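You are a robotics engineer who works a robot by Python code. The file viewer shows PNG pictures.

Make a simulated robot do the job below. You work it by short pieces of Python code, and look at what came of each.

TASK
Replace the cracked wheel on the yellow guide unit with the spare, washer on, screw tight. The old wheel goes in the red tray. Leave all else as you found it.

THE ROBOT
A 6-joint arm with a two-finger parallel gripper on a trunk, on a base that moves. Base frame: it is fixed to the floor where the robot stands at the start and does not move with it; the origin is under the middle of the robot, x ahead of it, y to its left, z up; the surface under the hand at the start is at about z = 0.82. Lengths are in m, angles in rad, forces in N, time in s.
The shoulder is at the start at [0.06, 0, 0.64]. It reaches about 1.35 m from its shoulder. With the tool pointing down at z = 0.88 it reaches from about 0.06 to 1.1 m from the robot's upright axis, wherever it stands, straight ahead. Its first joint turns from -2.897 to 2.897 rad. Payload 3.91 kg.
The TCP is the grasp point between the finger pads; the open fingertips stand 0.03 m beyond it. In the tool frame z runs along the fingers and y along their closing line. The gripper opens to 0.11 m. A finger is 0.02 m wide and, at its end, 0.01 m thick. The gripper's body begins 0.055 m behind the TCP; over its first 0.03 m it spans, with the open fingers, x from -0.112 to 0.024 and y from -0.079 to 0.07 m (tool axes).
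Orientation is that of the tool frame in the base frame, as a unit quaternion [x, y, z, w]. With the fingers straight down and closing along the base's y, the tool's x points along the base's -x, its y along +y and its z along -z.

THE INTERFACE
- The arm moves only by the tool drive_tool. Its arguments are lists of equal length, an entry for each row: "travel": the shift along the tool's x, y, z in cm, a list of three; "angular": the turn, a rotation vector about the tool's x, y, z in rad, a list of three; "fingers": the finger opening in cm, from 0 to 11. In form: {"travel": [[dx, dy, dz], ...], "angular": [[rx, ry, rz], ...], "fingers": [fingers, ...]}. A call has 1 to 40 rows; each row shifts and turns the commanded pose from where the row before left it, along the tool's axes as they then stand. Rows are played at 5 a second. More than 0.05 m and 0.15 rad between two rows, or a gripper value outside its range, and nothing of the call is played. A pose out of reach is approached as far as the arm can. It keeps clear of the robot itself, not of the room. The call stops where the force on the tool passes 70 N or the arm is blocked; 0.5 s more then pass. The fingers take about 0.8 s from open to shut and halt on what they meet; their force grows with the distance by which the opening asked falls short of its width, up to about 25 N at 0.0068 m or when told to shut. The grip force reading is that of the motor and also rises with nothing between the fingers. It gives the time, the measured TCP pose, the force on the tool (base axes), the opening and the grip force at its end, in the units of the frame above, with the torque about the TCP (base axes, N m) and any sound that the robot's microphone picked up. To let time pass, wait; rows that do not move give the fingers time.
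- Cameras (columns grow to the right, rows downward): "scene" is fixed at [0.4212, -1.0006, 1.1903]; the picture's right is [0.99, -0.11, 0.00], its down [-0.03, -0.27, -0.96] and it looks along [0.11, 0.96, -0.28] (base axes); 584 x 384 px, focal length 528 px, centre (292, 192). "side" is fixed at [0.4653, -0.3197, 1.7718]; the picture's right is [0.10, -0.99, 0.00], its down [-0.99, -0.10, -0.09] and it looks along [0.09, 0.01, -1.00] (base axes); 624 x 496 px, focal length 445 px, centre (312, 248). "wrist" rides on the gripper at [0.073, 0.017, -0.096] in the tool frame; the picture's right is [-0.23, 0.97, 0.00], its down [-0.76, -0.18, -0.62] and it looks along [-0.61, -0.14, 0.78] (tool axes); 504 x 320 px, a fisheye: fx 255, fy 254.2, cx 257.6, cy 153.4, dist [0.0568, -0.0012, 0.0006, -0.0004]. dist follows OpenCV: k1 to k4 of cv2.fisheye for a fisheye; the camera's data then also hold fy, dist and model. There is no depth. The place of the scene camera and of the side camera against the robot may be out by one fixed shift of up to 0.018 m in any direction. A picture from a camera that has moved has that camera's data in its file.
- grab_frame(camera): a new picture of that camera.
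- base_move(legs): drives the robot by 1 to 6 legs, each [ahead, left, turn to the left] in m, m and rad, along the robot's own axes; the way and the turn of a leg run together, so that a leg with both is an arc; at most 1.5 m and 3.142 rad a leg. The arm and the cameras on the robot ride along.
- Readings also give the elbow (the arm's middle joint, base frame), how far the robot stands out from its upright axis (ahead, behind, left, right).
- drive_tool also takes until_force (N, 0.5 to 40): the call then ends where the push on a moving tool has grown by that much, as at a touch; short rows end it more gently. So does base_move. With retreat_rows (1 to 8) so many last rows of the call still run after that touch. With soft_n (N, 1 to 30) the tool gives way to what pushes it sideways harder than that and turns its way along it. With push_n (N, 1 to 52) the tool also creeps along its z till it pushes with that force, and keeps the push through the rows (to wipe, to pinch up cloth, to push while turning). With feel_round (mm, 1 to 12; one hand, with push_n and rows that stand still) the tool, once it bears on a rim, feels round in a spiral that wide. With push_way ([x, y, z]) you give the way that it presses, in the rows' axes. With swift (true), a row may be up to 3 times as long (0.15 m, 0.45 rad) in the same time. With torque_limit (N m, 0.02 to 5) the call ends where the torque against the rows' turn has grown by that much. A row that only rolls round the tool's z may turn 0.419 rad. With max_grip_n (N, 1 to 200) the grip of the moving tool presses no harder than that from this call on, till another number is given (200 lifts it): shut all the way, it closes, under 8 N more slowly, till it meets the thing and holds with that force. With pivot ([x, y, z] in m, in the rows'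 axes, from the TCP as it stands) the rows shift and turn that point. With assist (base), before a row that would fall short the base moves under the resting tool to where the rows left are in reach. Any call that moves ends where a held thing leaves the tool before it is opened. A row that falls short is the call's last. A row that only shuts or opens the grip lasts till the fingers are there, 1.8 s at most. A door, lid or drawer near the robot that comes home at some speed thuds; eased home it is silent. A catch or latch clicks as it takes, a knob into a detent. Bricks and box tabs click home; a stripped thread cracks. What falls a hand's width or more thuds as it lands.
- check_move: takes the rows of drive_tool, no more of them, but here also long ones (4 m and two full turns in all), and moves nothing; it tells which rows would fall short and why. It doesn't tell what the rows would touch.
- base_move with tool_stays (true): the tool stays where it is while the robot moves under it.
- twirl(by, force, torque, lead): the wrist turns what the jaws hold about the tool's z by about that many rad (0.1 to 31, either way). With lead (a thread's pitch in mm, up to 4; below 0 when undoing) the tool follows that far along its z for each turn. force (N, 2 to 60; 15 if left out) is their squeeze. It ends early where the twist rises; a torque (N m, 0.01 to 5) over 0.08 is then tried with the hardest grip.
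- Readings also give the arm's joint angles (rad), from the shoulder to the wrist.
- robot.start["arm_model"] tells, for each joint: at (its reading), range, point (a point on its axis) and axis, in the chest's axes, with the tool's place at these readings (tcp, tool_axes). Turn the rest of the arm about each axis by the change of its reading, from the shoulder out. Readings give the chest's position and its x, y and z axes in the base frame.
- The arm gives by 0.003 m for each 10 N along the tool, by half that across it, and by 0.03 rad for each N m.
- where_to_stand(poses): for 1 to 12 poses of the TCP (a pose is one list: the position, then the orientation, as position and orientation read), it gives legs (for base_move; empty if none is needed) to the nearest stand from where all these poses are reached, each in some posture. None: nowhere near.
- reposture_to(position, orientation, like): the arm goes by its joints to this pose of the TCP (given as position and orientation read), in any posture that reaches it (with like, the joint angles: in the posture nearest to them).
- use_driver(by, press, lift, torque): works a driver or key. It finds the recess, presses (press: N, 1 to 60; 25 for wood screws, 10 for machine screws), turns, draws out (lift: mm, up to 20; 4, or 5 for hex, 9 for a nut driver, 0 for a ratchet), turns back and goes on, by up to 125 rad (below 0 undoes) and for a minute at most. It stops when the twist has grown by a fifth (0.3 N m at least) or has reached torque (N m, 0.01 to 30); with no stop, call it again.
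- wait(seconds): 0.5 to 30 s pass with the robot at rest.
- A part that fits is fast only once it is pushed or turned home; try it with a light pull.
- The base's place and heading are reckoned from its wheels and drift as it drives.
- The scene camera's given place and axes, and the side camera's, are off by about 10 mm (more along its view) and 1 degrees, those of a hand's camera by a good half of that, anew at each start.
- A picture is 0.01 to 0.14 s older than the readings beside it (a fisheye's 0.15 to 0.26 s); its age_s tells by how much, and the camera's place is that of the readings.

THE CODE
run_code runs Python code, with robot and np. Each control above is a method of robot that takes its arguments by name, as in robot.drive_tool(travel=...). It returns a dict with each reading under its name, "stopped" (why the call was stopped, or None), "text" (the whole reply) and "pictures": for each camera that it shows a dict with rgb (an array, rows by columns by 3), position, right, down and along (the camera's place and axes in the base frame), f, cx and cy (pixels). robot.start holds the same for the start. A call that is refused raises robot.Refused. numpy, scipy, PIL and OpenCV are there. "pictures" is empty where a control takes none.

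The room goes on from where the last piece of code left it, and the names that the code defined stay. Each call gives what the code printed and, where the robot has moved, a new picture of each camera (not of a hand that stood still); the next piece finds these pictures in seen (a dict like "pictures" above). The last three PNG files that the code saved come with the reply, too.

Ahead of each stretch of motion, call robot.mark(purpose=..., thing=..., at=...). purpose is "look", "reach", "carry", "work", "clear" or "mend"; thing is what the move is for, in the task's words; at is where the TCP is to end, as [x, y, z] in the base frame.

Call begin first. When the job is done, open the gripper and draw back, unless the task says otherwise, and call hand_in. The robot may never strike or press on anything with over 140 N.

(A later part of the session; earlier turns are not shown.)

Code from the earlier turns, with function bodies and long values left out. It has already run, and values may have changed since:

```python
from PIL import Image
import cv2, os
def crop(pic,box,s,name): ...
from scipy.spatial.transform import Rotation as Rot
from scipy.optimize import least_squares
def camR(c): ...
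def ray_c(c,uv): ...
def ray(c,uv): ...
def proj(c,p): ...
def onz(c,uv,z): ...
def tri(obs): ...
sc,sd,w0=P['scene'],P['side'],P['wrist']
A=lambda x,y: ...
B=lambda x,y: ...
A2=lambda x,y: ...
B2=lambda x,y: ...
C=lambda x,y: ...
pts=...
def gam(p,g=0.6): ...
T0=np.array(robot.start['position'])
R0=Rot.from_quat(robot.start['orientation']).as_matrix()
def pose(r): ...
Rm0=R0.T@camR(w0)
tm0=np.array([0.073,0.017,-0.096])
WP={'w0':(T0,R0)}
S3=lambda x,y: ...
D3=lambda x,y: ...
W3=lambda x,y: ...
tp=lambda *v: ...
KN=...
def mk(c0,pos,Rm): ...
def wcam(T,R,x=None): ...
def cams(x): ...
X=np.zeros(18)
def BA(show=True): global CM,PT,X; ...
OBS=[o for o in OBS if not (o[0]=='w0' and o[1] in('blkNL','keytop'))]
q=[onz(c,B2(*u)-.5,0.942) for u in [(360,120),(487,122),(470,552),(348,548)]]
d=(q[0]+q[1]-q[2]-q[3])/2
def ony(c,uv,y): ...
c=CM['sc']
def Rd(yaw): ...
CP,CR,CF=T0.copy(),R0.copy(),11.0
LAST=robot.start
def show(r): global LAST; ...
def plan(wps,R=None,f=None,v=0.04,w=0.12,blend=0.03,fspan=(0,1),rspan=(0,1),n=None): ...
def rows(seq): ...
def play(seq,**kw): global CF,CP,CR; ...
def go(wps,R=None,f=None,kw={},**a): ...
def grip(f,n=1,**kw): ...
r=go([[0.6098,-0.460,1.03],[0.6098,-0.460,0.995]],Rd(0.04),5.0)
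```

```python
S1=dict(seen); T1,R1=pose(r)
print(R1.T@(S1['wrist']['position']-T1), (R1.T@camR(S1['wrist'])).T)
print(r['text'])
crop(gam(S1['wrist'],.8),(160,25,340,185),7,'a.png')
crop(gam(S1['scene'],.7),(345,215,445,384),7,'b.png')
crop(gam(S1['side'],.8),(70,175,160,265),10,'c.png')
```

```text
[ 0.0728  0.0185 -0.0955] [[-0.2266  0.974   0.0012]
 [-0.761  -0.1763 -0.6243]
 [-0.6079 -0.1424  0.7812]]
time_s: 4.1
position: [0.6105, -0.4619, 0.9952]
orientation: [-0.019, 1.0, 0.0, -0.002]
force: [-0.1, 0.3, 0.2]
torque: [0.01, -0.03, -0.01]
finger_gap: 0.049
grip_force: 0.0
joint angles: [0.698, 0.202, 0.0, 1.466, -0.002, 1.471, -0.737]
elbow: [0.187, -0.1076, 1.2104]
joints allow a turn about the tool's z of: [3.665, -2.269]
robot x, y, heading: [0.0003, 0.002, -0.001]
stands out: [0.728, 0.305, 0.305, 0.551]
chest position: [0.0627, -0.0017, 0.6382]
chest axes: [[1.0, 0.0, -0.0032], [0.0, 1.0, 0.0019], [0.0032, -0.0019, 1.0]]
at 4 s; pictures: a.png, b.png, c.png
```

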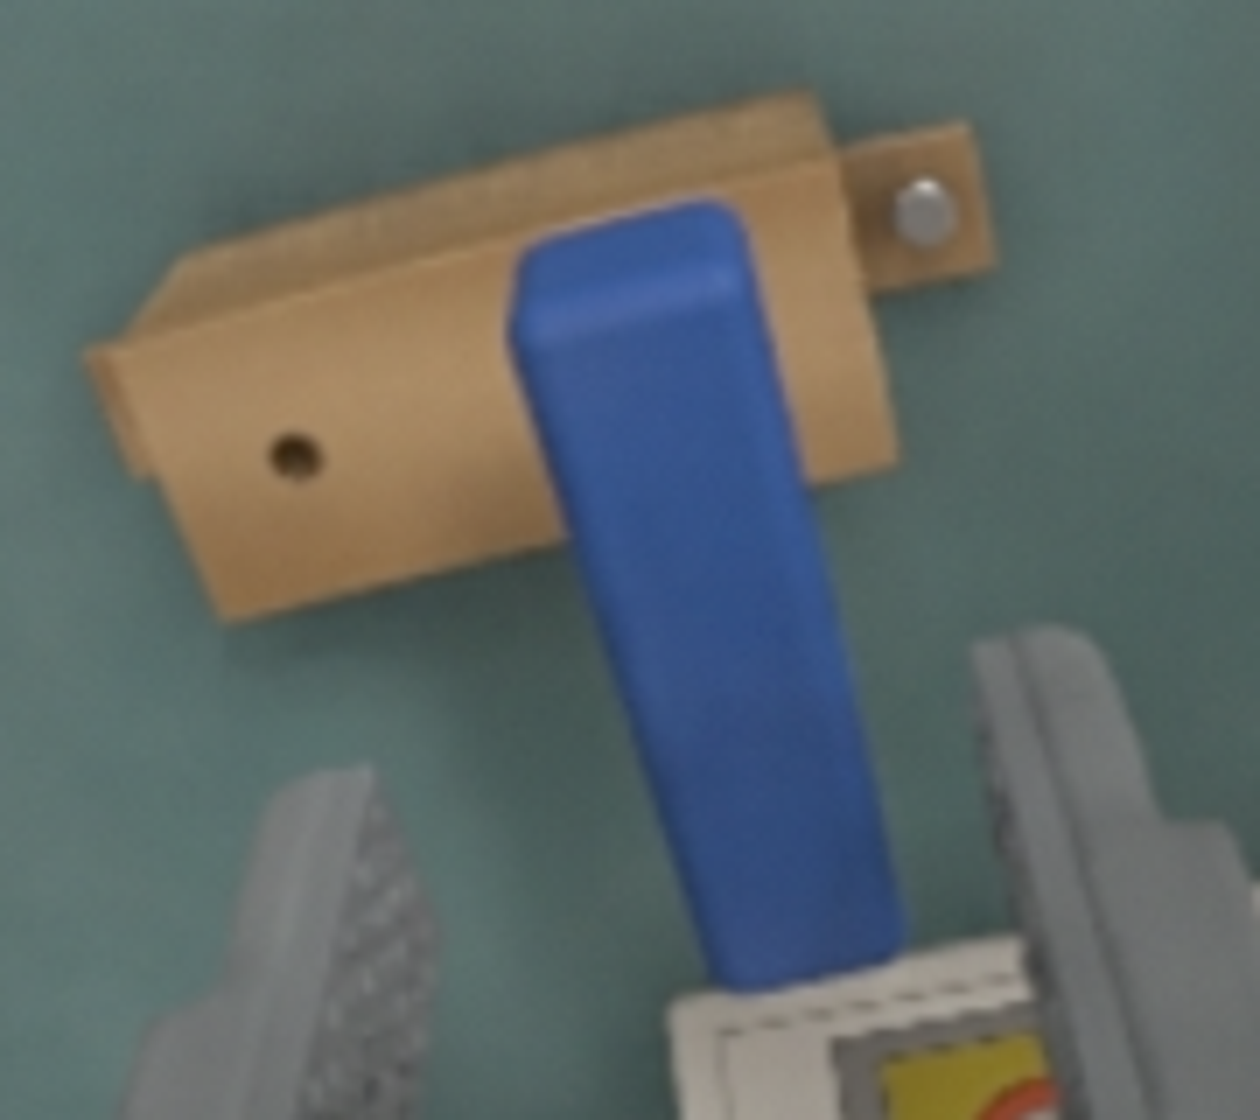

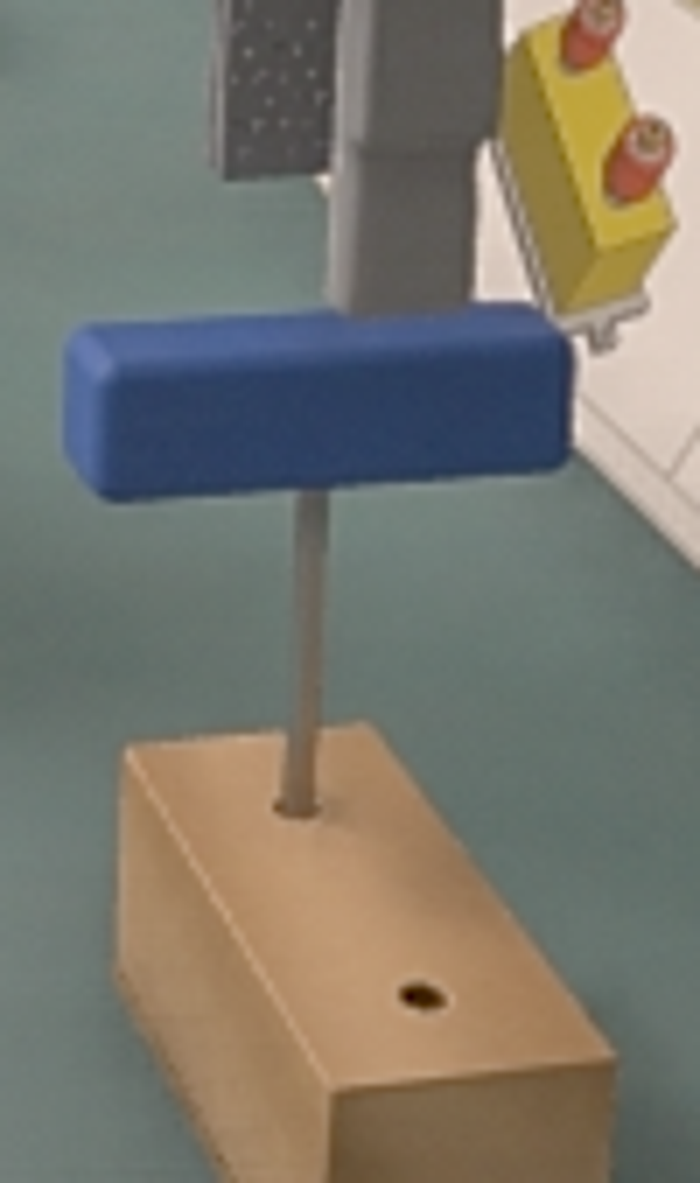

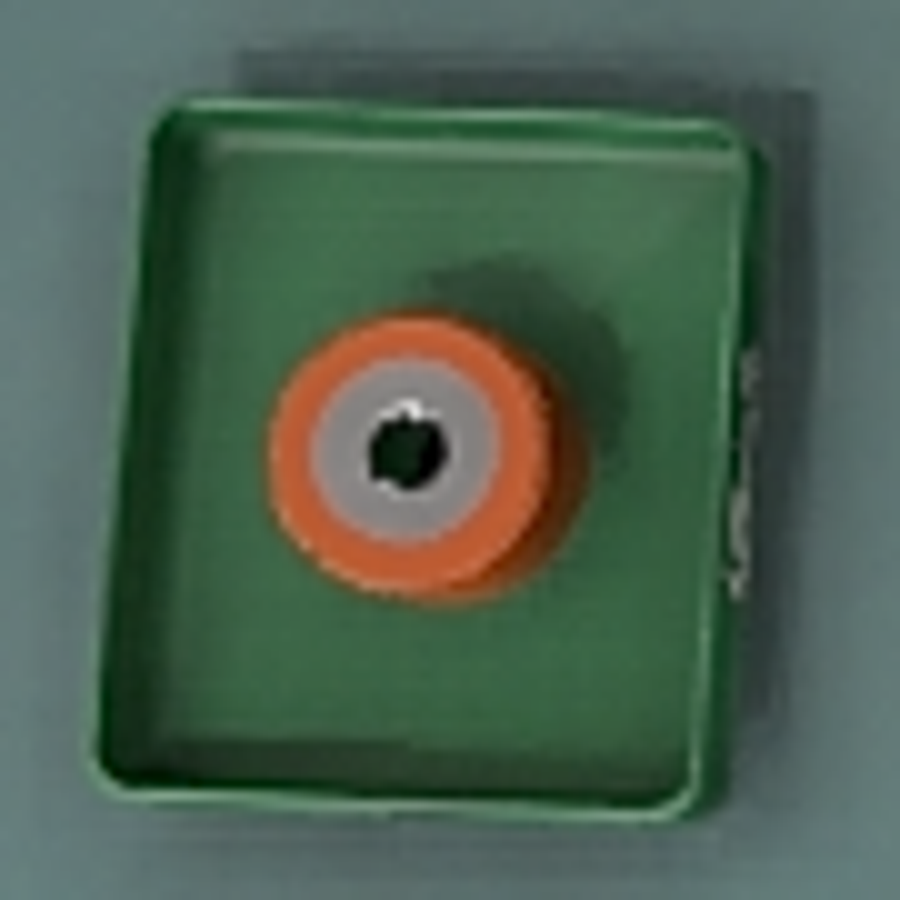

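```python
am=robot.start['arm_model']
def fk(r):
    q=np.array(r['joint angles'])-am['at']; p=np.array(am['tcp']); R=np.array(am['tool_axes']).T
    for i in range(6,-1,-1):
        a=np.array(am['axis'][i]); 
        if not a.any(): continue
        Q=Rot.from_rotvec(a/np.linalg.norm(a)*q[i]).as_matrix(); o=np.array(am['point'][i]); p=o+Q@(p-o); R=Q@R
    Cx=np.array(r['chest axes']).T
    return r['chest position']+Cx@p, Cx@R
print(fk(robot.start)[0],T0,fk(r)[0],T1)
for i in range(3):
    g=robot.grab_frame(camera='wrist'); c=g['pictures']['wrist']; print(c['position'],c['along'],g.get('position'))
print(g['text'])
W1=lambda x,y:np.array([160+x/7,25+y/7])-.5; S4=lambda x,y:np.array([345+x/7,215+y/7])-.5
WP['w1']=(T1,R1)
OBS+=[('w1','hole',W1(297,456),.5),('w1','blkFR',W1(224,625),.7),('w1','blkFL',W1(900,465),.7),('w1','blkNL',W1(836,153),.7),('w1','blkNR',W1(103,347),1.),('w1','blktab',W1(925,213),1.),
('sd','spare',np.array([70+40.6,175+45.0])-.5,.5)]
tp1=lambda *v:T1+R1@np.array(v)
KN+=[('w1',tp1(.01,-.0245,.03),W1(373,763),.7),('w1',tp1(.01,.0245,.03),W1(972,642),.7),('w1',tp1(-.01,-.0245,.03),W1(443,935),1.5),('sc',tp1(.01,.0245,.03),S4(224,182),.7)]
BA()
```

```text
[ 0.551  -0.0914  1.0629] [ 0.5535 -0.0896  1.0625] [ 0.6083 -0.4613  0.997 ] [ 0.6105 -0.4619  0.9952]
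[ 0.5374 -0.4462  1.091 ] [ 0.6097 -0.1192 -0.7836] None
[ 0.5374 -0.4462  1.091 ] [ 0.6097 -0.1192 -0.7836] None
[ 0.5374 -0.4462  1.091 ] [ 0.6097 -0.1192 -0.7836] None
taken
[[ 0.016   0.0154 -0.013   0.011   0.0001 -0.0067]
 [ 0.0077 -0.0033 -0.0054 -0.0087 -0.003  -0.0071]
 [ 0.0106  0.0021  0.0036 -0.0019  0.0038  0.0033]]
[[0.0033 0.0028 0.0035 0.0038 0.0071 0.0029]
 [0.0059 0.0045 0.0021 0.0051 0.0071 0.0025]
 [0.0009 0.0005 0.0007 0.003  0.0066 0.0021]]
blkFL [ 0.6286 -0.4367  0.8662] [1.  0.7 1.5] [('sc', [0.1, -0.7]), ('sd', [0.9, 0.2]), ('w0', [1.6, -0.1]), ('w1', [-0.3, -0.3])]
blkFR [ 0.6348 -0.5352  0.8649] [0.9 0.7 1.4] [('sc', [0.1, -0.0]), ('sd', [-0.1, -0.2]), ('w1', [-0.1, -0.1])]
blkNL [ 0.5859 -0.4383  0.8638] [0.9 0.7 1.5] [('sc', [-0.6, 0.1]), ('sd', [0.1, -0.1]), ('w1', [0.1, 0.4])]
blkNR [ 0.5913 -0.5377  0.8642] [0.9 0.9 1.4] [('sc', [-0.2, 0.2]), ('sd', [-0.1, -0.0]), ('w0', [-0.6, -0.2]), ('w1', [0.5, 0.8])]
blktab [ 0.6073 -0.4252  0.8239] [1.3 1.  2.2] [('sd', [0.1, 0.2]), ('w0', [0.1, 0.2]), ('w1', [0.0, -0.2])]
hole [ 0.6118 -0.5165  0.8647] [0.8 0.6 1.3] [('sc', [-0.0, 0.0]), ('sd', [0.0, 0.0]), ('w0', [0.2, 0.3]), ('w1', [-0.0, -0.1])]
keyhole [ 0.6091 -0.4622  0.8654] [1.1 1.6 1.4] [('sc', [-0.0, 0.0]), ('w0', [0.0, 0.0])]
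keytop [ 0.6106 -0.4561  0.9459] [1.2 1.9 1.6] [('sc', [0.2, -0.0]), ('sd', [-0.1, 0.4])]
plFR [ 0.5282 -0.3554  0.8264] [1.3 1.6 1.7] [('sc', [0.1, -0.0]), ('sd', [-0.0, 0.1])]
plNR [ 0.4192 -0.3612  0.8248] [1.4 1.6 2. ] [('sc', [-0.0, -0.0]), ('sd', [0.0, -0.0])]
screw_good [ 0.4635 -0.1539  0.9259] [0.9 0.7 1.4] [('sc', [0.5, -0.1]), ('sd', [0.2, 0.1]), ('w0', [-0.0, -0.3])]
screw_old [ 0.4704 -0.2929  0.9256] [0.8 1.  1.2] [('sc', [0.3, -0.1]), ('sd', [0.2, -0.0]), ('w0', [-0.0, -0.2])]
spare [0.5786 0.0987 0.8498] [1.7 2.1 2.7] [('sc', [-0.2, 0.2]), ('w0', [0.0, 0.3]), ('sd', [-0.1, 0.2])]
tabR [ 0.4735 -0.3705  0.8259] [1.4 1.6 1.8] [('sc', [0.3, -0.0]), ('sd', [-0.1, 0.6])]
yFL [ 0.5036 -0.1023  0.8747] [1.2 0.8 1.6] [('sc', [-0.4, 0.0]), ('sd', [0.1, -0.3]), ('w0', [0.0, 0.1])]
yFR [ 0.5165 -0.3387  0.8753] [1.  1.2 1.2] [('sc', [-0.2, 0.4]), ('sd', [-0.8, -0.2]), ('w0', [-0.4, 0.4])]
yNL [ 0.4165 -0.1081  0.8749] [1.4 1.8 2.1] [('sc', [-0.0, -0.0]), ('sd', [0.0, -0.0])]
yNR [ 0.4294 -0.3442  0.8737] [1.1 1.1 1.5] [('sc', [0.1, 0.1]), ('sd', [-0.0, -0.8]), ('w0', [-0.4, -0.5])]
[('sc', [-0.0, -0.0]), ('sc', [-0.0, -0.2]), ('sc', [-0.0, -0.2]), ('sd', [-0.3, 0.1]), ('sd', [0.1, -0.3]), ('w0', [-0.3, 0.1]), ('w0', [0.3, -0.3]), ('w0', [0.2, -0.3]), ('w0', [0.4, 0.2]), ('w1', [0.4, -0.2]), ('w1', [-1.4, 0.2]), ('w1', [0.9, 1.0]), ('sc', [0.1, 0.2])]
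at 4 s; pictures: none, as the robot has not moved
```

```python
from scipy import ndimage as ndi
def contour(score,thr,box,s=4,step=6):
    x0,y0,x1,y1=box
    u=cv2.resize(score[y0:y1,x0:x1].astype(np.float32),None,fx=s,fy=s,interpolation=cv2.INTER_CUBIC)
    cs,_=cv2.findContours((u>thr).astype(np.uint8),cv2.RETR_EXTERNAL,cv2.CHAIN_APPROX_NONE)
    c=max(cs,key=cv2.contourArea)[::step,0,:]
    return (c+.5)/s-.5+[x0,y0]
def blue(p):
    a=p['rgb'].astype(float); return a[...,2]-a[...,1]
data=[]
for cn,pic,box,th in [('sc',sc,(345,250,435,295),18),('sd',sd,(372,195,400,252),22),('w1',S1['wrist'],(225,45,295,172),24)]:
    cc=contour(blue(pic),th,box); data.append((CM[cn]['position'],np.array([ray(CM[cn],u) for u in cc])))
def sdbox(o,D,c,R,h,rad):
    t0=((c-o)@D.T); ts=t0[:,None]+np.linspace(-.05,.05,201)[None]
    Pp=(o+D[:,None,:]*ts[...,None]-c)@R
    q=np.abs(Pp)-(h-rad)
    return (np.linalg.norm(np.maximum(q,0),axis=-1)+np.minimum(q.max(-1),0)-rad).min(1)
def f(v): return np.concatenate([sdbox(o,D,v[:3],Rot.from_rotvec(v[3:6]).as_matrix(),v[6:9],v[9])*1000 for o,D in data])
s=least_squares(f,[.61,-.458,.937,0,0,.04,.04,.011,.011,.003],loss='soft_l1',f_scale=.3,x_scale=[.001]*3+[.02]*3+[.001]*4)
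print(s.x,np.std(s.fun)); HK=s.x.copy()
```

```text
[ 0.6099 -0.4581  0.9364 -0.0304  0.015   0.0519  0.0393  0.0103  0.0116  0.004 ] 0.45963518524821695
at 4 s; pictures: none, as the robot has not moved
```

```python
r=go([[0.6092,-0.459,0.926]],Rd(0.052),4.0,v=0.025)
r=grip(0.0)
```

```text
t 5.5 pos [ 0.6084 -0.4604  0.9239] yaw 0.056 z [ 0.0019  0.0041 -1.    ] F [0.7, 0.1, -0.3] M [0.02, 0.01, 0.01] gap 0.0398 grip 0.2 j7 -0.756 stop None
    ["joints allow a turn about the tool's z of: [3.665, -2.269]"]
t 6.0 pos [ 0.6085 -0.4605  0.9243] yaw 0.056 z [-0.0001  0.004  -1.    ] F [0.2, -0.8, 0.4] M [-0.05, 0.0, 0.0] gap 0.0214 grip 24.5 j7 -0.756 stop None
    ['mean force: [0.07, -0.23, -0.03]', "joints allow a turn about the tool's z of: [3.665, -2.269]"]
at 6 s; pictures: scene, wrist, side
```

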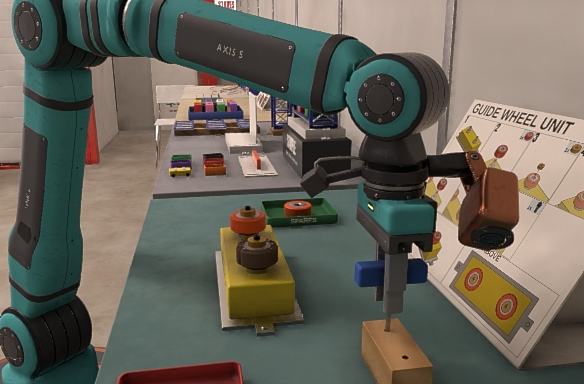

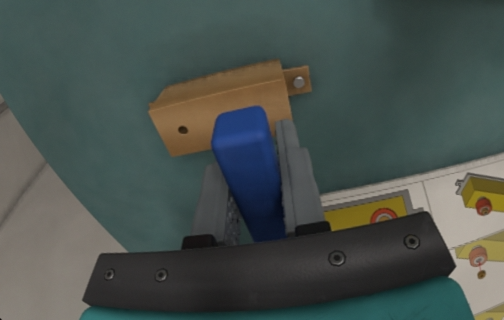

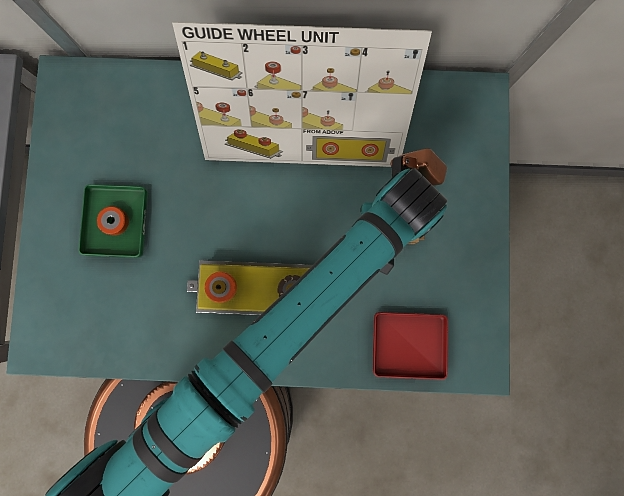

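```python
S2=dict(seen); T2,R2=pose(r); KEYCMD=(CP.copy(),CR.copy())
robot.mark(purpose='carry',thing='hex key to the screw',at=[0.470,-0.293,1.035])
r=go([[0.6092,-0.459,1.05],[0.4704,-0.292,1.05]],blend=0.06,v=0.035)
S3p=None
```

```text
t 9.0 pos [ 0.4675 -0.2934  1.049 ] yaw 0.056 z [-0.0001  0.004  -1.    ] F [-0.6, -0.5, 0.4] M [0.06, 0.01, -0.01] gap 0.0214 grip 25.1 j7 -0.682 stop None
    ["joints allow a turn about the tool's z of: [3.665, -2.269]"]
at 9 s; pictures: scene, wrist, side
```

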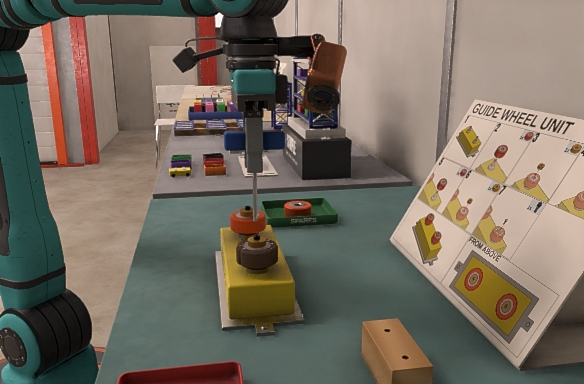

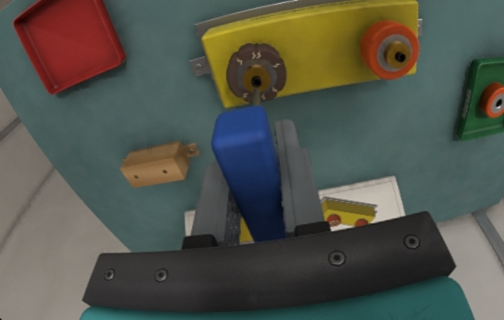

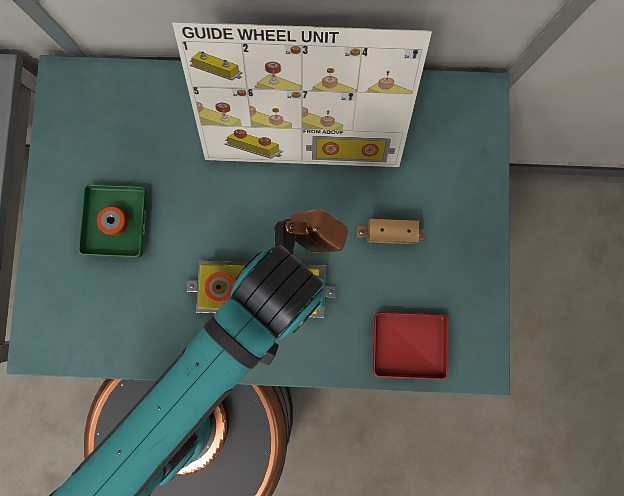

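```python
S5=dict(seen); T5,R5=pose(r)
crop(gam(S5['scene'],.7),(225,175,295,275),11,'a.png')
crop(gam(S5['wrist'],.7),(180,40,300,150),10,'b.png')
crop(gam(S2['wrist'],.8),(140,50,320,170),7,'c.png')
```

```text
at 9 s; pictures: a.png, b.png, c.png
```

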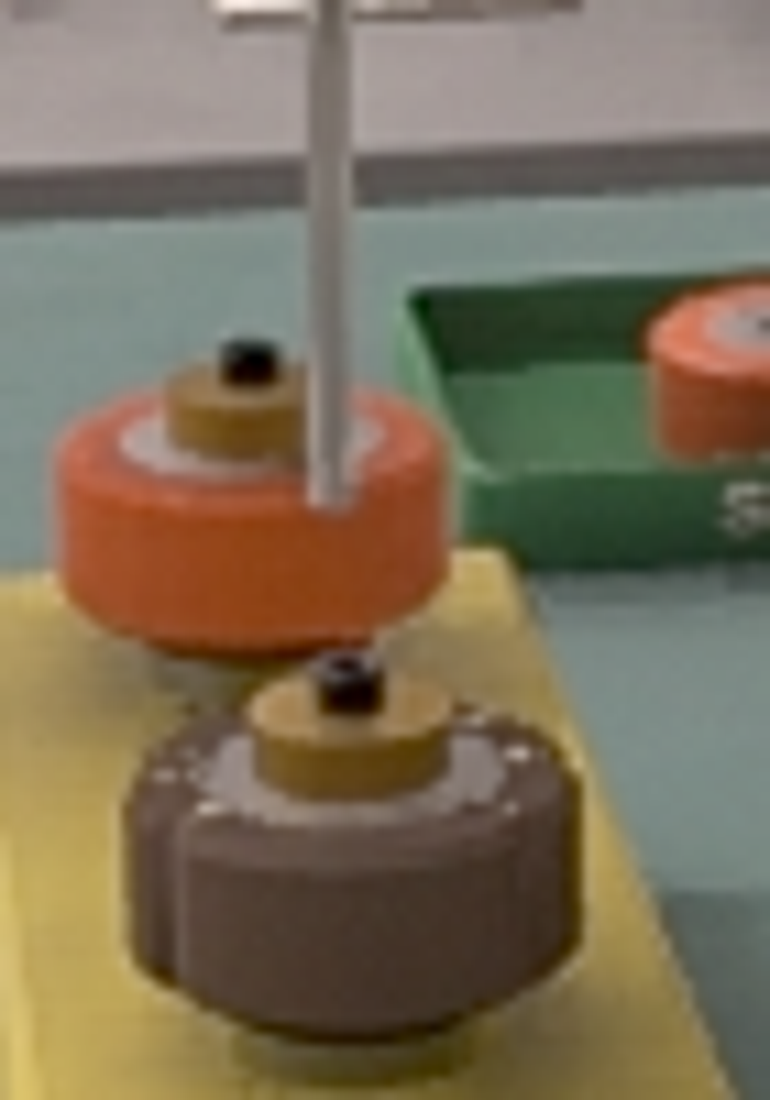

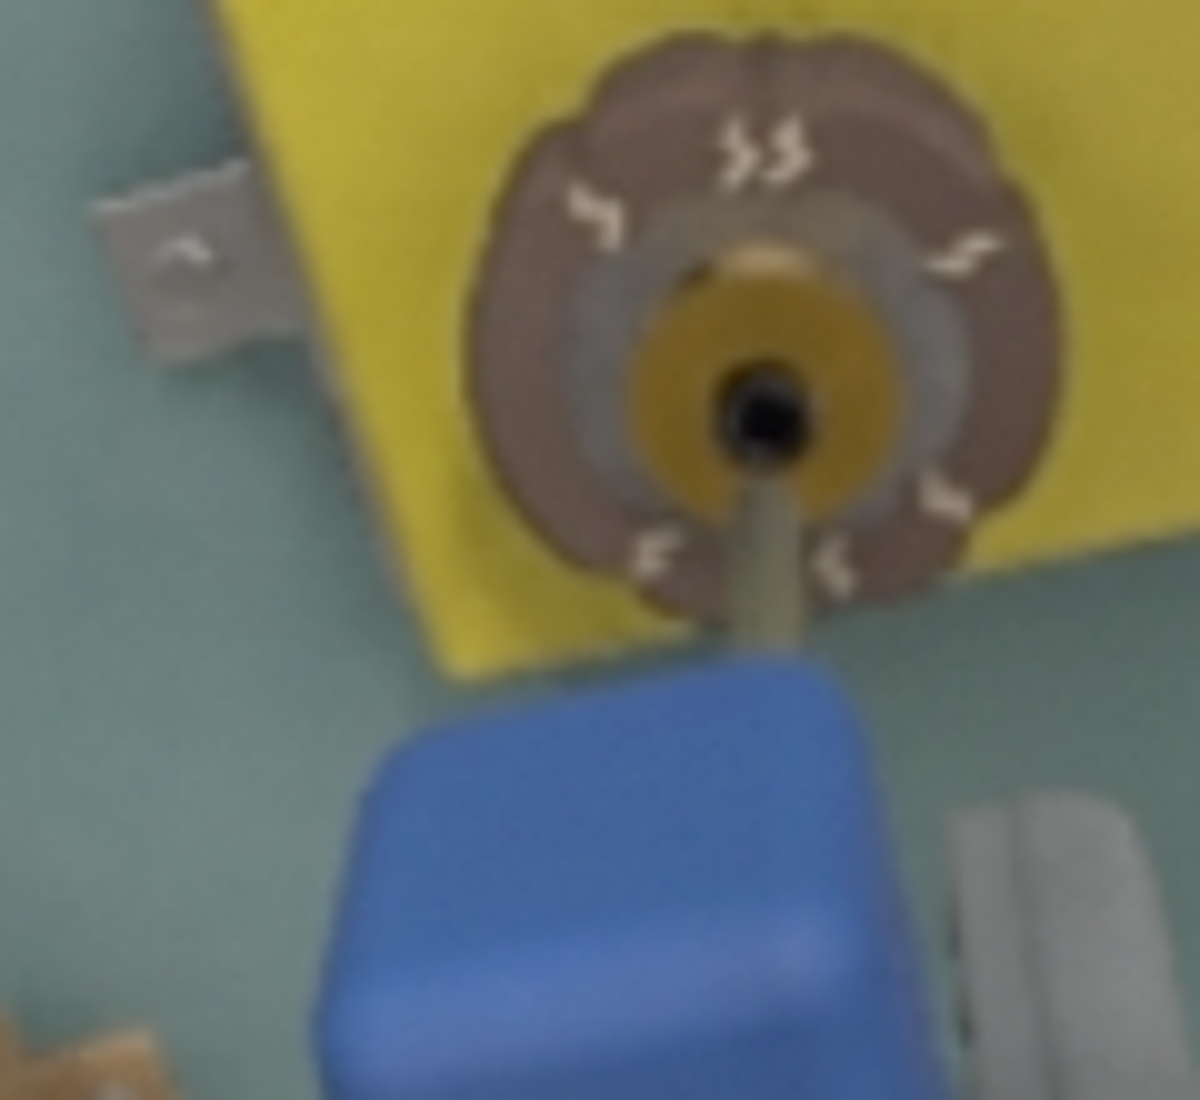

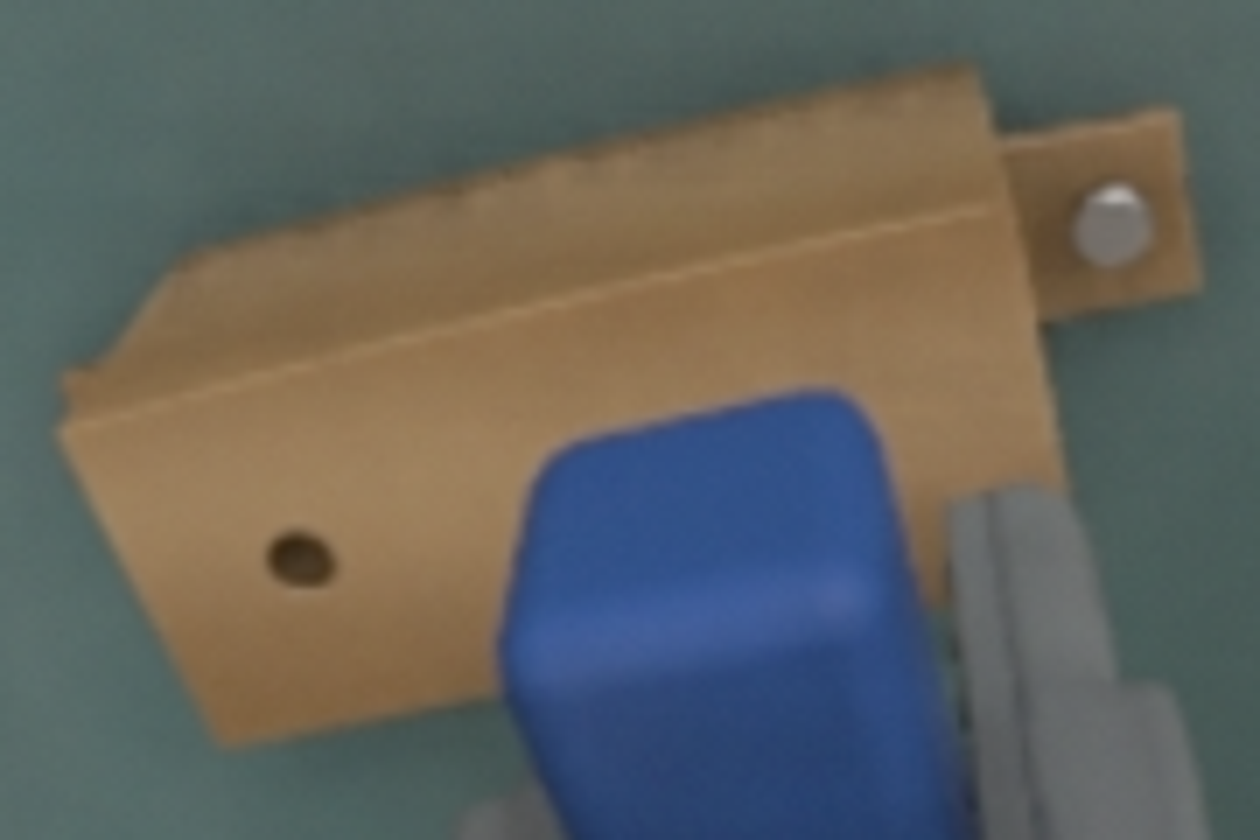

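```python
KT=[]
for i,(c,p,uv,s_) in enumerate(KN):
    n='w0' if i<9 else 'w1'; T,R=WP[n]; KT.append((c,n,R.T@(p-T),uv,s_))
def px(x0,y0,s): return lambda x,y:np.array([x0+x/s,y0+y/s])-.5
def BA(show=True,only=None):
    global X,PT,CM,WPc
    names=sorted({o[1] for o in OBS}); cm=cams(X); wn=list(WP)
    names=[n for n in names if len([o for o in OBS if o[1]==n])>1]
    p0=[tri([(cm[o[0]],o[2]) for o in OBS if o[1]==n])[0] for n in names]
    sig=np.array([.014]*3+[.015]*3+[.014]*3+[.015]*3+[.006]*3+[.01]*3+([.0009]*3+[.002]*3)*len(wn)); m=len(sig)
    ob=[o for o in OBS if o[1] in names]
    def un(v):
        cm=cams(v[:18]); wp={}
        for i,n in enumerate(wn):
            d=v[18+6*i:24+6*i]; wp[n]=(WP[n][0]+d[:3],Rot.from_rotvec(d[3:]).as_matrix()@WP[n][1]); cm[n]=wcam(*wp[n],v)
        return cm,wp,dict(zip(names,v[m:].reshape(-1,3)))
    def f(v):
        cm,wp,pp=un(v); r=[v[:m]/sig]
        for c,n,uv,s in ob: r.append((proj(cm[c],pp[n])-uv)/s)
        for c,n,p,uv,s in KT: r.append((proj(cm[c],wp[n][0]+wp[n][1]@p)-uv)/s)
        return np.concatenate(r)
    s=least_squares(f,np.concatenate([X,np.zeros(m-18),np.ravel(p0)]),loss='soft_l1',f_scale=2.0,x_scale=0.01,max_nfev=15)
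    X=s.x[:18]; CM,WPc,PT=un(s.x)
    sdv=np.sqrt(np.diag(np.linalg.inv(s.jac.T@s.jac)))
    if show:
        print(s.x[:m].reshape(-1,6))
        for i,n in enumerate(names):
            if only is None or n in only: print(n,PT[n],np.round(sdv[m+3*i:m+3+3*i]*1000,1),[(o[0],np.round(proj(CM[o[0]],PT[n])-o[2],1).tolist()) for o in ob if o[1]==n])
WP['w2']=(T2,R2); WP['w5']=(T5,R5)
a=px(225,175,11); b=px(180,40,10); c=px(140,50,7)
OBS+=[('w2','hole',c(301,560),.4),('w2','blkFR',c(220,752),.6),('w2','blkNR',c(54,432),.6),('w2','blkNL',c(1012,203),.6),('w2','blktab',c(1112,228),1),
('w5','screw_old',b(765,422),.4),('w5','yFR',b(445,687),1),('w5','tabR',b(186,270),1),('sc','screw_old',a(350,667),.5),
('sc','tip5',a(331,505),.4),('w5','tip5',b(768,497),.6)]
KT+=[('w5','w5',np.array([.01,.0107,.03]),b(948,820),.7)]
def blob(pic,uv,rad=4):
    g=pic['rgb'].astype(float).sum(-1); x0,y0=int(round(uv[0])),int(round(uv[1]))
    w=g[y0-rad:y0+rad+1,x0-rad:x0+rad+1]; bg=np.median(np.r_[w[0],w[-1],w[:,0],w[:,-1]]); m=np.clip(bg-w-0.25*(bg-w.min()),0,None)
    yy,xx=np.mgrid[-rad:rad+1,-rad:rad+1]; return np.array([x0+(m*xx).sum()/m.sum(),y0+(m*yy).sum()/m.sum()])
cm=cams(X)
for cn,k,rad in [('sc','scene',5),('sd','side',4),('w5','wrist',4)]:
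    for n in('hole','keyhole'):
        u=blob(S5[k],proj(cm[cn],PT[n]),rad); u=blob(S5[k],u,rad); print(cn,n,u,proj(cm[cn],PT[n])); OBS.append((cn,n,u,.3))
u=blob(S5['wrist'],(400,57),6); OBS.append(('w5','screw_good',u+[.7,.5],.8))
BA(only=['hole','keyhole','screw_old','tip5','screw_good','spare'])
T,R=WPc['w5']; print('tip in tool',R.T@(PT['tip5']-T),'need',PT['screw_old']-PT['tip5'])
```

```text
sc hole [404.7419 356.9464] [404.7415 356.9445]
sc keyhole [386.77   330.0596] [387.0613 329.9339]
sd hole [408.6513 230.5248] [408.6154 230.5427]
sd keyhole [381.7925 229.3832] [382.1264 229.3561]
w5 hole [135.6623 176.6239] [135.8106 177.6112]
w5 keyhole [164.4324 171.2234] [164.3576 172.713 ]
[[ 0.0161  0.0134 -0.0155  0.0129 -0.0025 -0.0058]
 [ 0.006  -0.0066 -0.0064 -0.0057 -0.0053 -0.0054]
 [ 0.0113  0.0016  0.0034 -0.0042  0.0007  0.0013]
 [-0.0003 -0.0006 -0.0006  0.0004  0.0005 -0.0003]
 [ 0.0003 -0.0005 -0.001  -0.0002 -0.0001 -0.0001]
 [ 0.0002  0.0004  0.0008 -0.0002 -0.0001  0.0004]
 [-0.0002  0.0007  0.0008 -0.0001 -0.0004 -0.0003]]
hole [ 0.6125 -0.517   0.863 ] [1.  0.9 1.3] [('sc', [-0.1, 0.1]), ('sd', [0.0, 0.1]), ('w0', [0.2, 0.2]), ('w1', [0.1, -0.2]), ('w2', [0.0, 0.2]), ('sc', [-0.0, 0.0]), ('sd', [-0.0, 0.0]), ('w5', [-0.1, -0.0])]
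keyhole [ 0.6096 -0.4621  0.8633] [1.  0.9 1.2] [('sc', [-0.3, 0.1]), ('w0', [0.4, -0.4]), ('sc', [-0.0, 0.0]), ('sd', [-0.0, 0.0]), ('w5', [-0.1, 0.2])]
screw_good [ 0.4633 -0.155   0.9242] [1.  0.9 1.3] [('sc', [0.5, 0.3]), ('sd', [0.4, 0.1]), ('w0', [-0.1, -0.2]), ('w5', [0.5, 0.1])]
screw_old [ 0.4704 -0.2942  0.9241] [0.8 0.8 1.1] [('sc', [0.1, 0.1]), ('sd', [0.4, 0.1]), ('w0', [-0.2, -0.3]), ('w5', [0.1, -0.0]), ('sc', [0.2, -0.0])]
spare [0.5784 0.0989 0.8492] [1.9 2.3 2.9] [('sc', [-0.3, 0.1]), ('w0', [-0.1, 0.3]), ('sd', [-0.1, 0.1])]
tip5 [ 0.4683 -0.2937  0.9456] [0.8 0.8 1.1] [('sc', [0.1, -0.0]), ('w5', [-0.0, -0.1])]
tip in tool [-0.0009 -0.0015  0.1043] need [ 0.0021 -0.0005 -0.0215]
at 9 s; pictures: none, as the robot has not moved
```

```python
r=go([CP+[0.0021,-0.0005,-0.0162]],v=0.01)
def look():
    return {k:robot.grab_frame(camera=k)['pictures'][k] for k in('scene','wrist','side')}
S6=look(); T6,R6=pose(r)
crop(gam(S6['scene'],.7),(235,205,280,260),18,'a.png')
crop(gam(S6['wrist'],.7),(225,55,290,120),15,'b.png')
```

```text
t 10.1 pos [ 0.4702 -0.2938  1.0347] yaw 0.056 z [-0.0001  0.004  -1.    ] F [-0.4, 0.0, 0.1] M [-0.01, 0.0, -0.04] gap 0.0214 grip 25.1 j7 -0.679 stop None
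    ["joints allow a turn about the tool's z of: [3.665, -2.269]"]
at 10 s; pictures: scene, wrist, side, a.png, b.png
```

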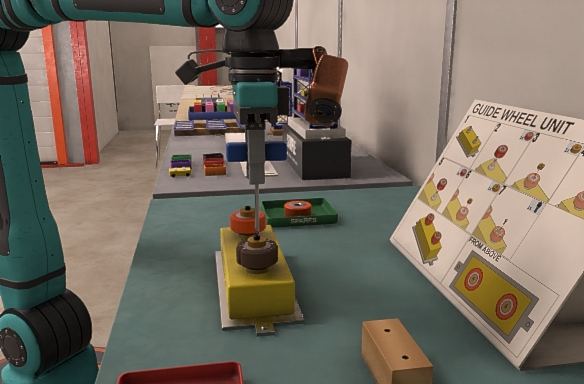

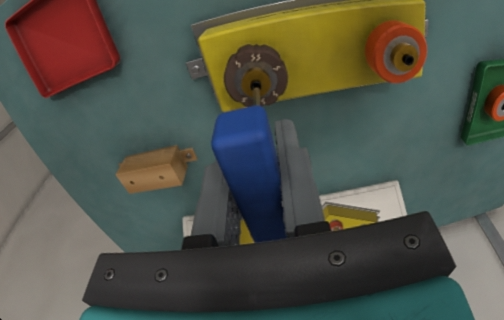

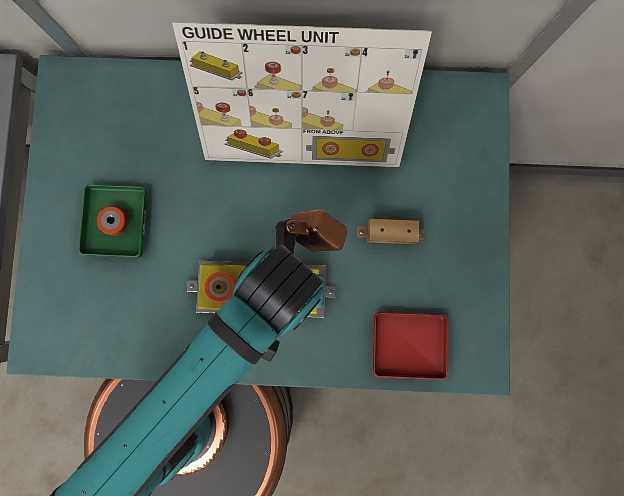

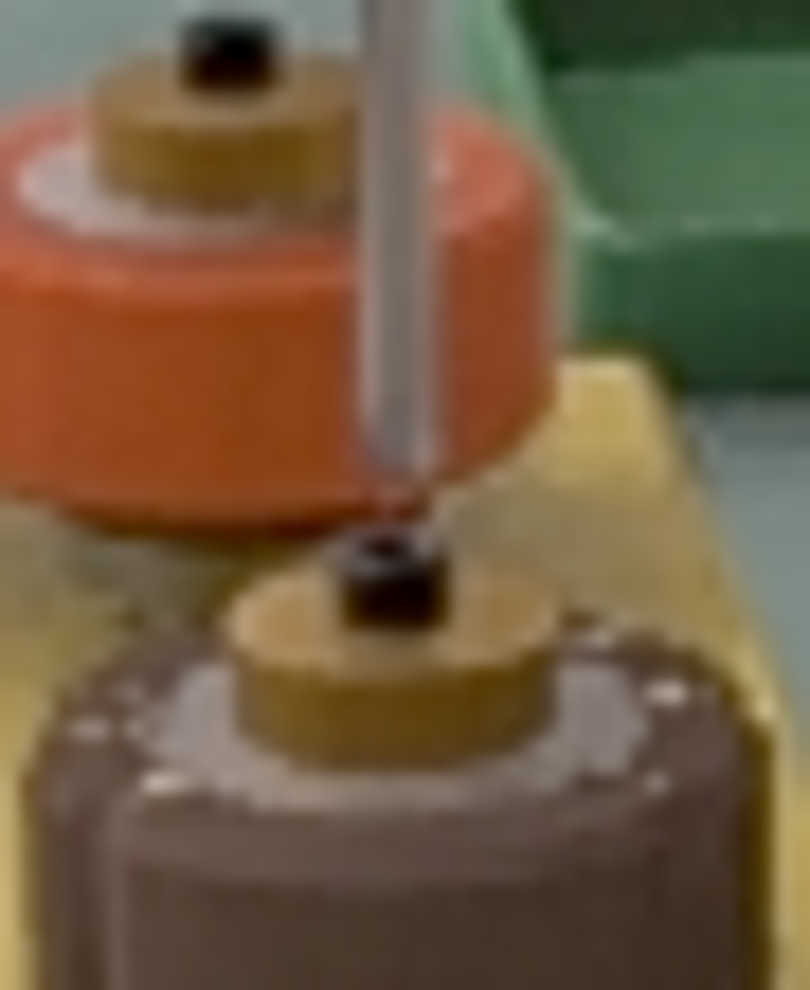

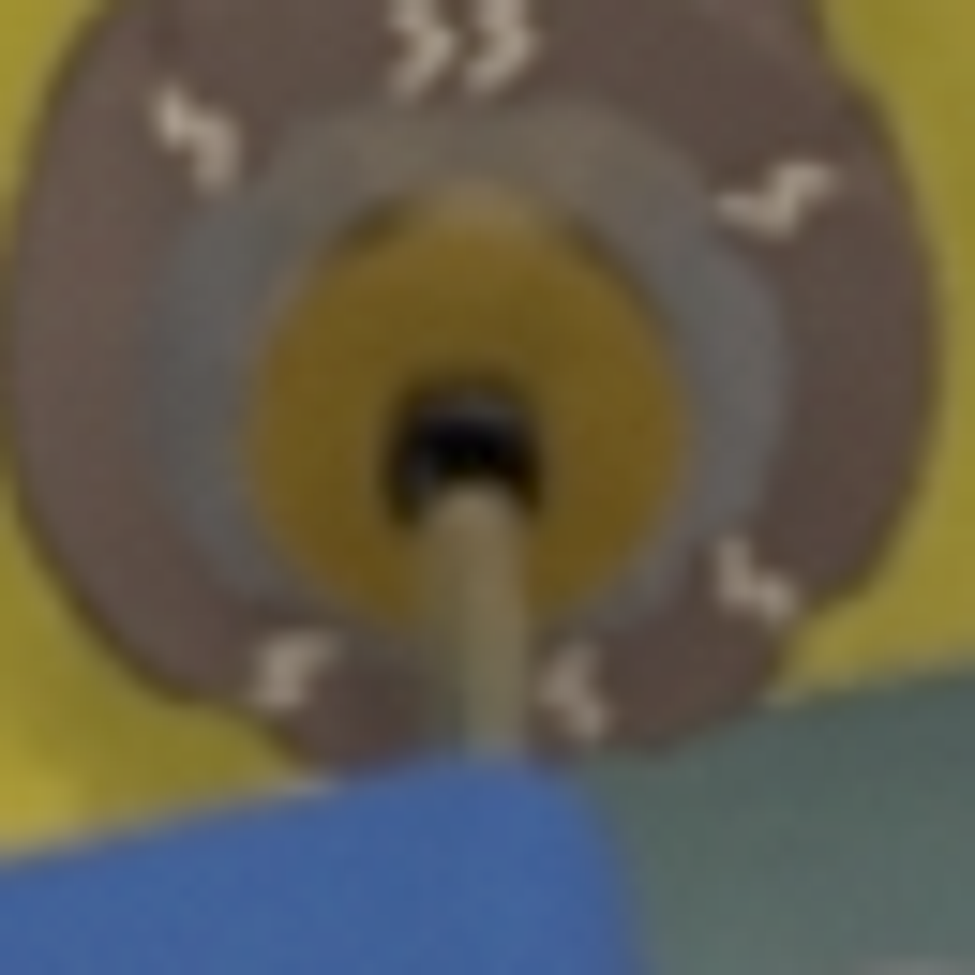

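```python
HOVCMD=(CP.copy(),CR.copy())
robot.mark(purpose='work',thing='screw of the cracked wheel',at=[0.470,-0.294,1.027])
r=robot.use_driver(by=-6.3,press=10,lift=5)
show(r); print(r['text'])
```

```text
t 66.8 pos [ 0.4689 -0.2942  1.0274] yaw 0.532 z [-0.0035  0.0053 -1.    ] F [0.6, -0.5, -1.2] M [-0.08, -0.02, 0.01] gap 0.0216 grip 24.9 j7 -1.161 stop None
    ['turned: -6.266']
time_s: 66.8
position: [0.4689, -0.2942, 1.0274]
orientation: [-0.263, 0.965, 0.003, -0.001]
force: [0.6, -0.5, -1.2]
torque: [-0.08, -0.02, 0.01]
finger_gap: 0.0216
grip_force: 24.9
joint angles: [0.627, -0.155, 0.0, 1.808, 0.002, 1.491, -1.161]
elbow: [0.0231, 0.0292, 1.2333]
robot x, y, heading: [0.0003, 0.002, -0.001]
stands out: [0.6, 0.305, 0.305, 0.357]
chest position: [0.0608, -0.001, 0.638]
chest axes: [[1.0, 0.0, -0.002], [0.0, 1.0, 0.0008], [0.002, -0.0008, 1.0]]
turned: -6.266
at 67 s; pictures: scene, wrist, side
```

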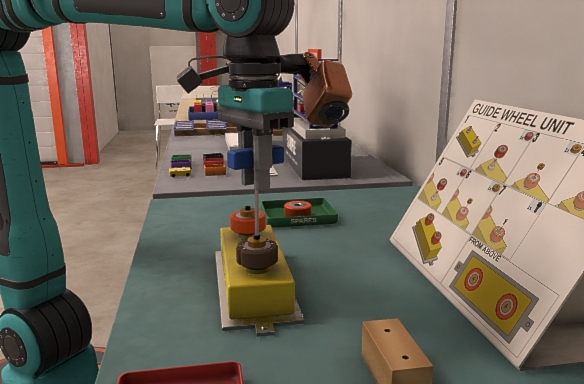

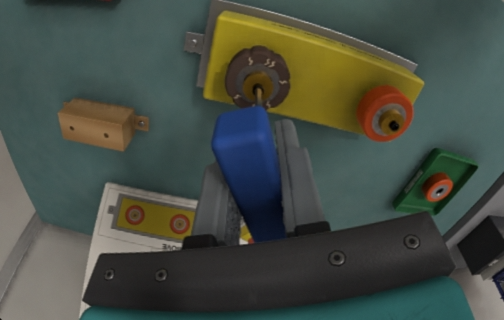

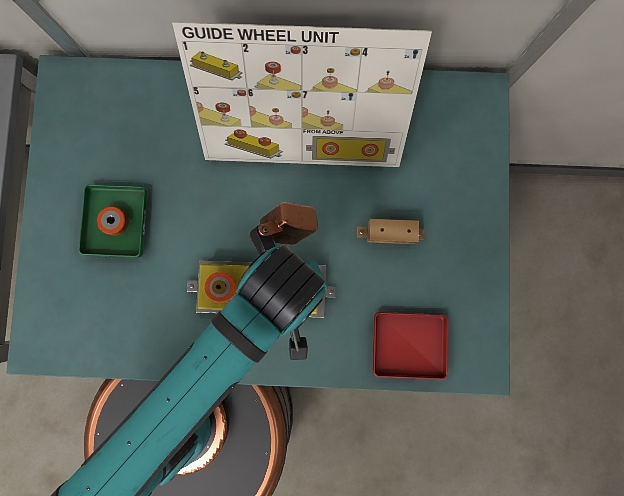

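```python
S7=dict(seen); T7,R7=pose(r)
def multi(items,name):
    ims=[]
    for pic,box,s,g in items:
        im=Image.fromarray(gam(pic,g)).crop(box); ims.append(im.resize((int(im.width*s),int(im.height*s)),Image.BICUBIC))
    o=Image.new('RGB',(sum(i.width for i in ims),max(i.height for i in ims))); x=0
    for i in ims: o.paste(i,(x,0)); x+=i.width
    o.save(name)
multi([(S6['scene'],(240,215,275,255),18,.7),(S7['scene'],(240,215,275,255),18,.7)],'a.png')
multi([(S6['wrist'],(205,60,295,170),8,.7),(S7['wrist'],(205,60,295,170),8,.7)],'b.png')
```

```text
at 67 s; pictures: a.png, b.png
```

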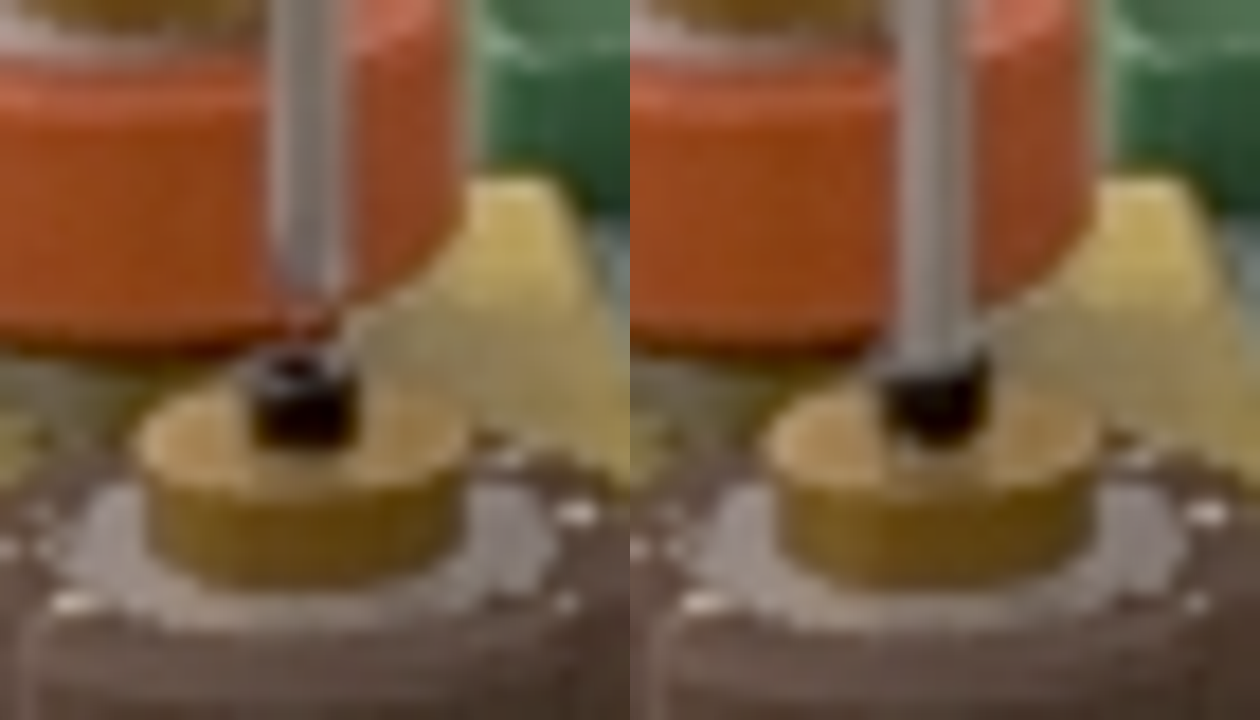

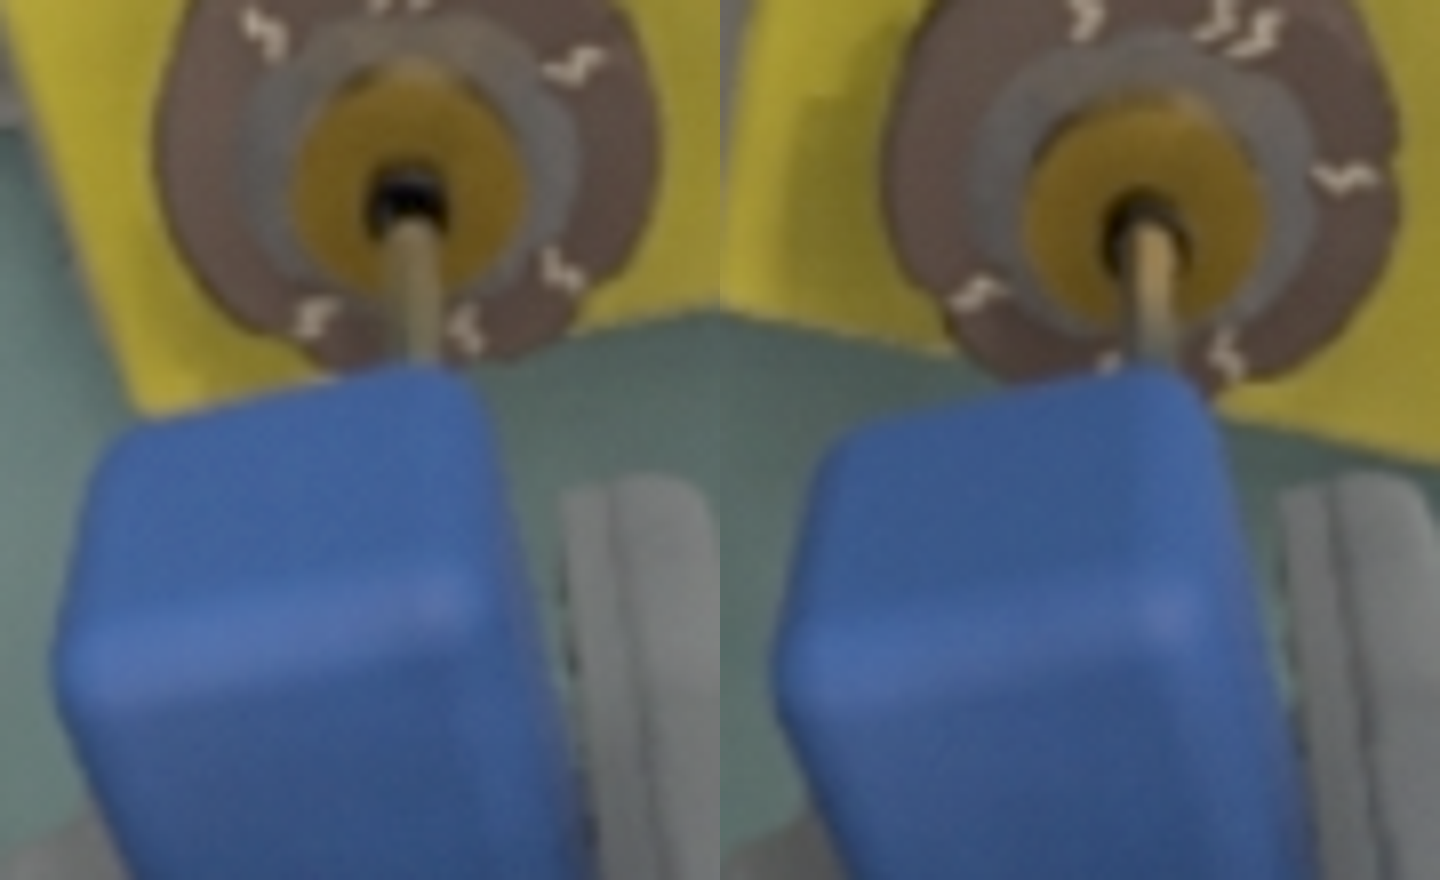

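```python
CP,CR=pose(r)
robot.mark(purpose='carry',thing='hex key back to its block',at=[0.608,-0.461,0.925])
r=go([CP+[0,0,0.025],[0.6085,-0.461,1.02],[0.6085,-0.461,0.975]],Rd(0.054),blend=0.025,v=0.03,rspan=(0.1,0.85))
S8=look(); T8,R8=pose(r)
multi([(S8['scene'],(365,295,410,345),14,.7),(S8['wrist'],(230,60,285,115),13,.7)],'a.png')
```

```text
t 69.8 pos [ 0.6084 -0.4634  0.9737] yaw 0.054 z [ 0.0039  0.0021 -1.    ] F [-0.7, 0.0, -0.5] M [-0.01, 0.01, 0.03] gap 0.0216 grip 25.7 j7 -0.757 stop None
    ["joints allow a turn about the tool's z of: [3.665, -2.269]"]
at 70 s; pictures: scene, wrist, side, a.png
```

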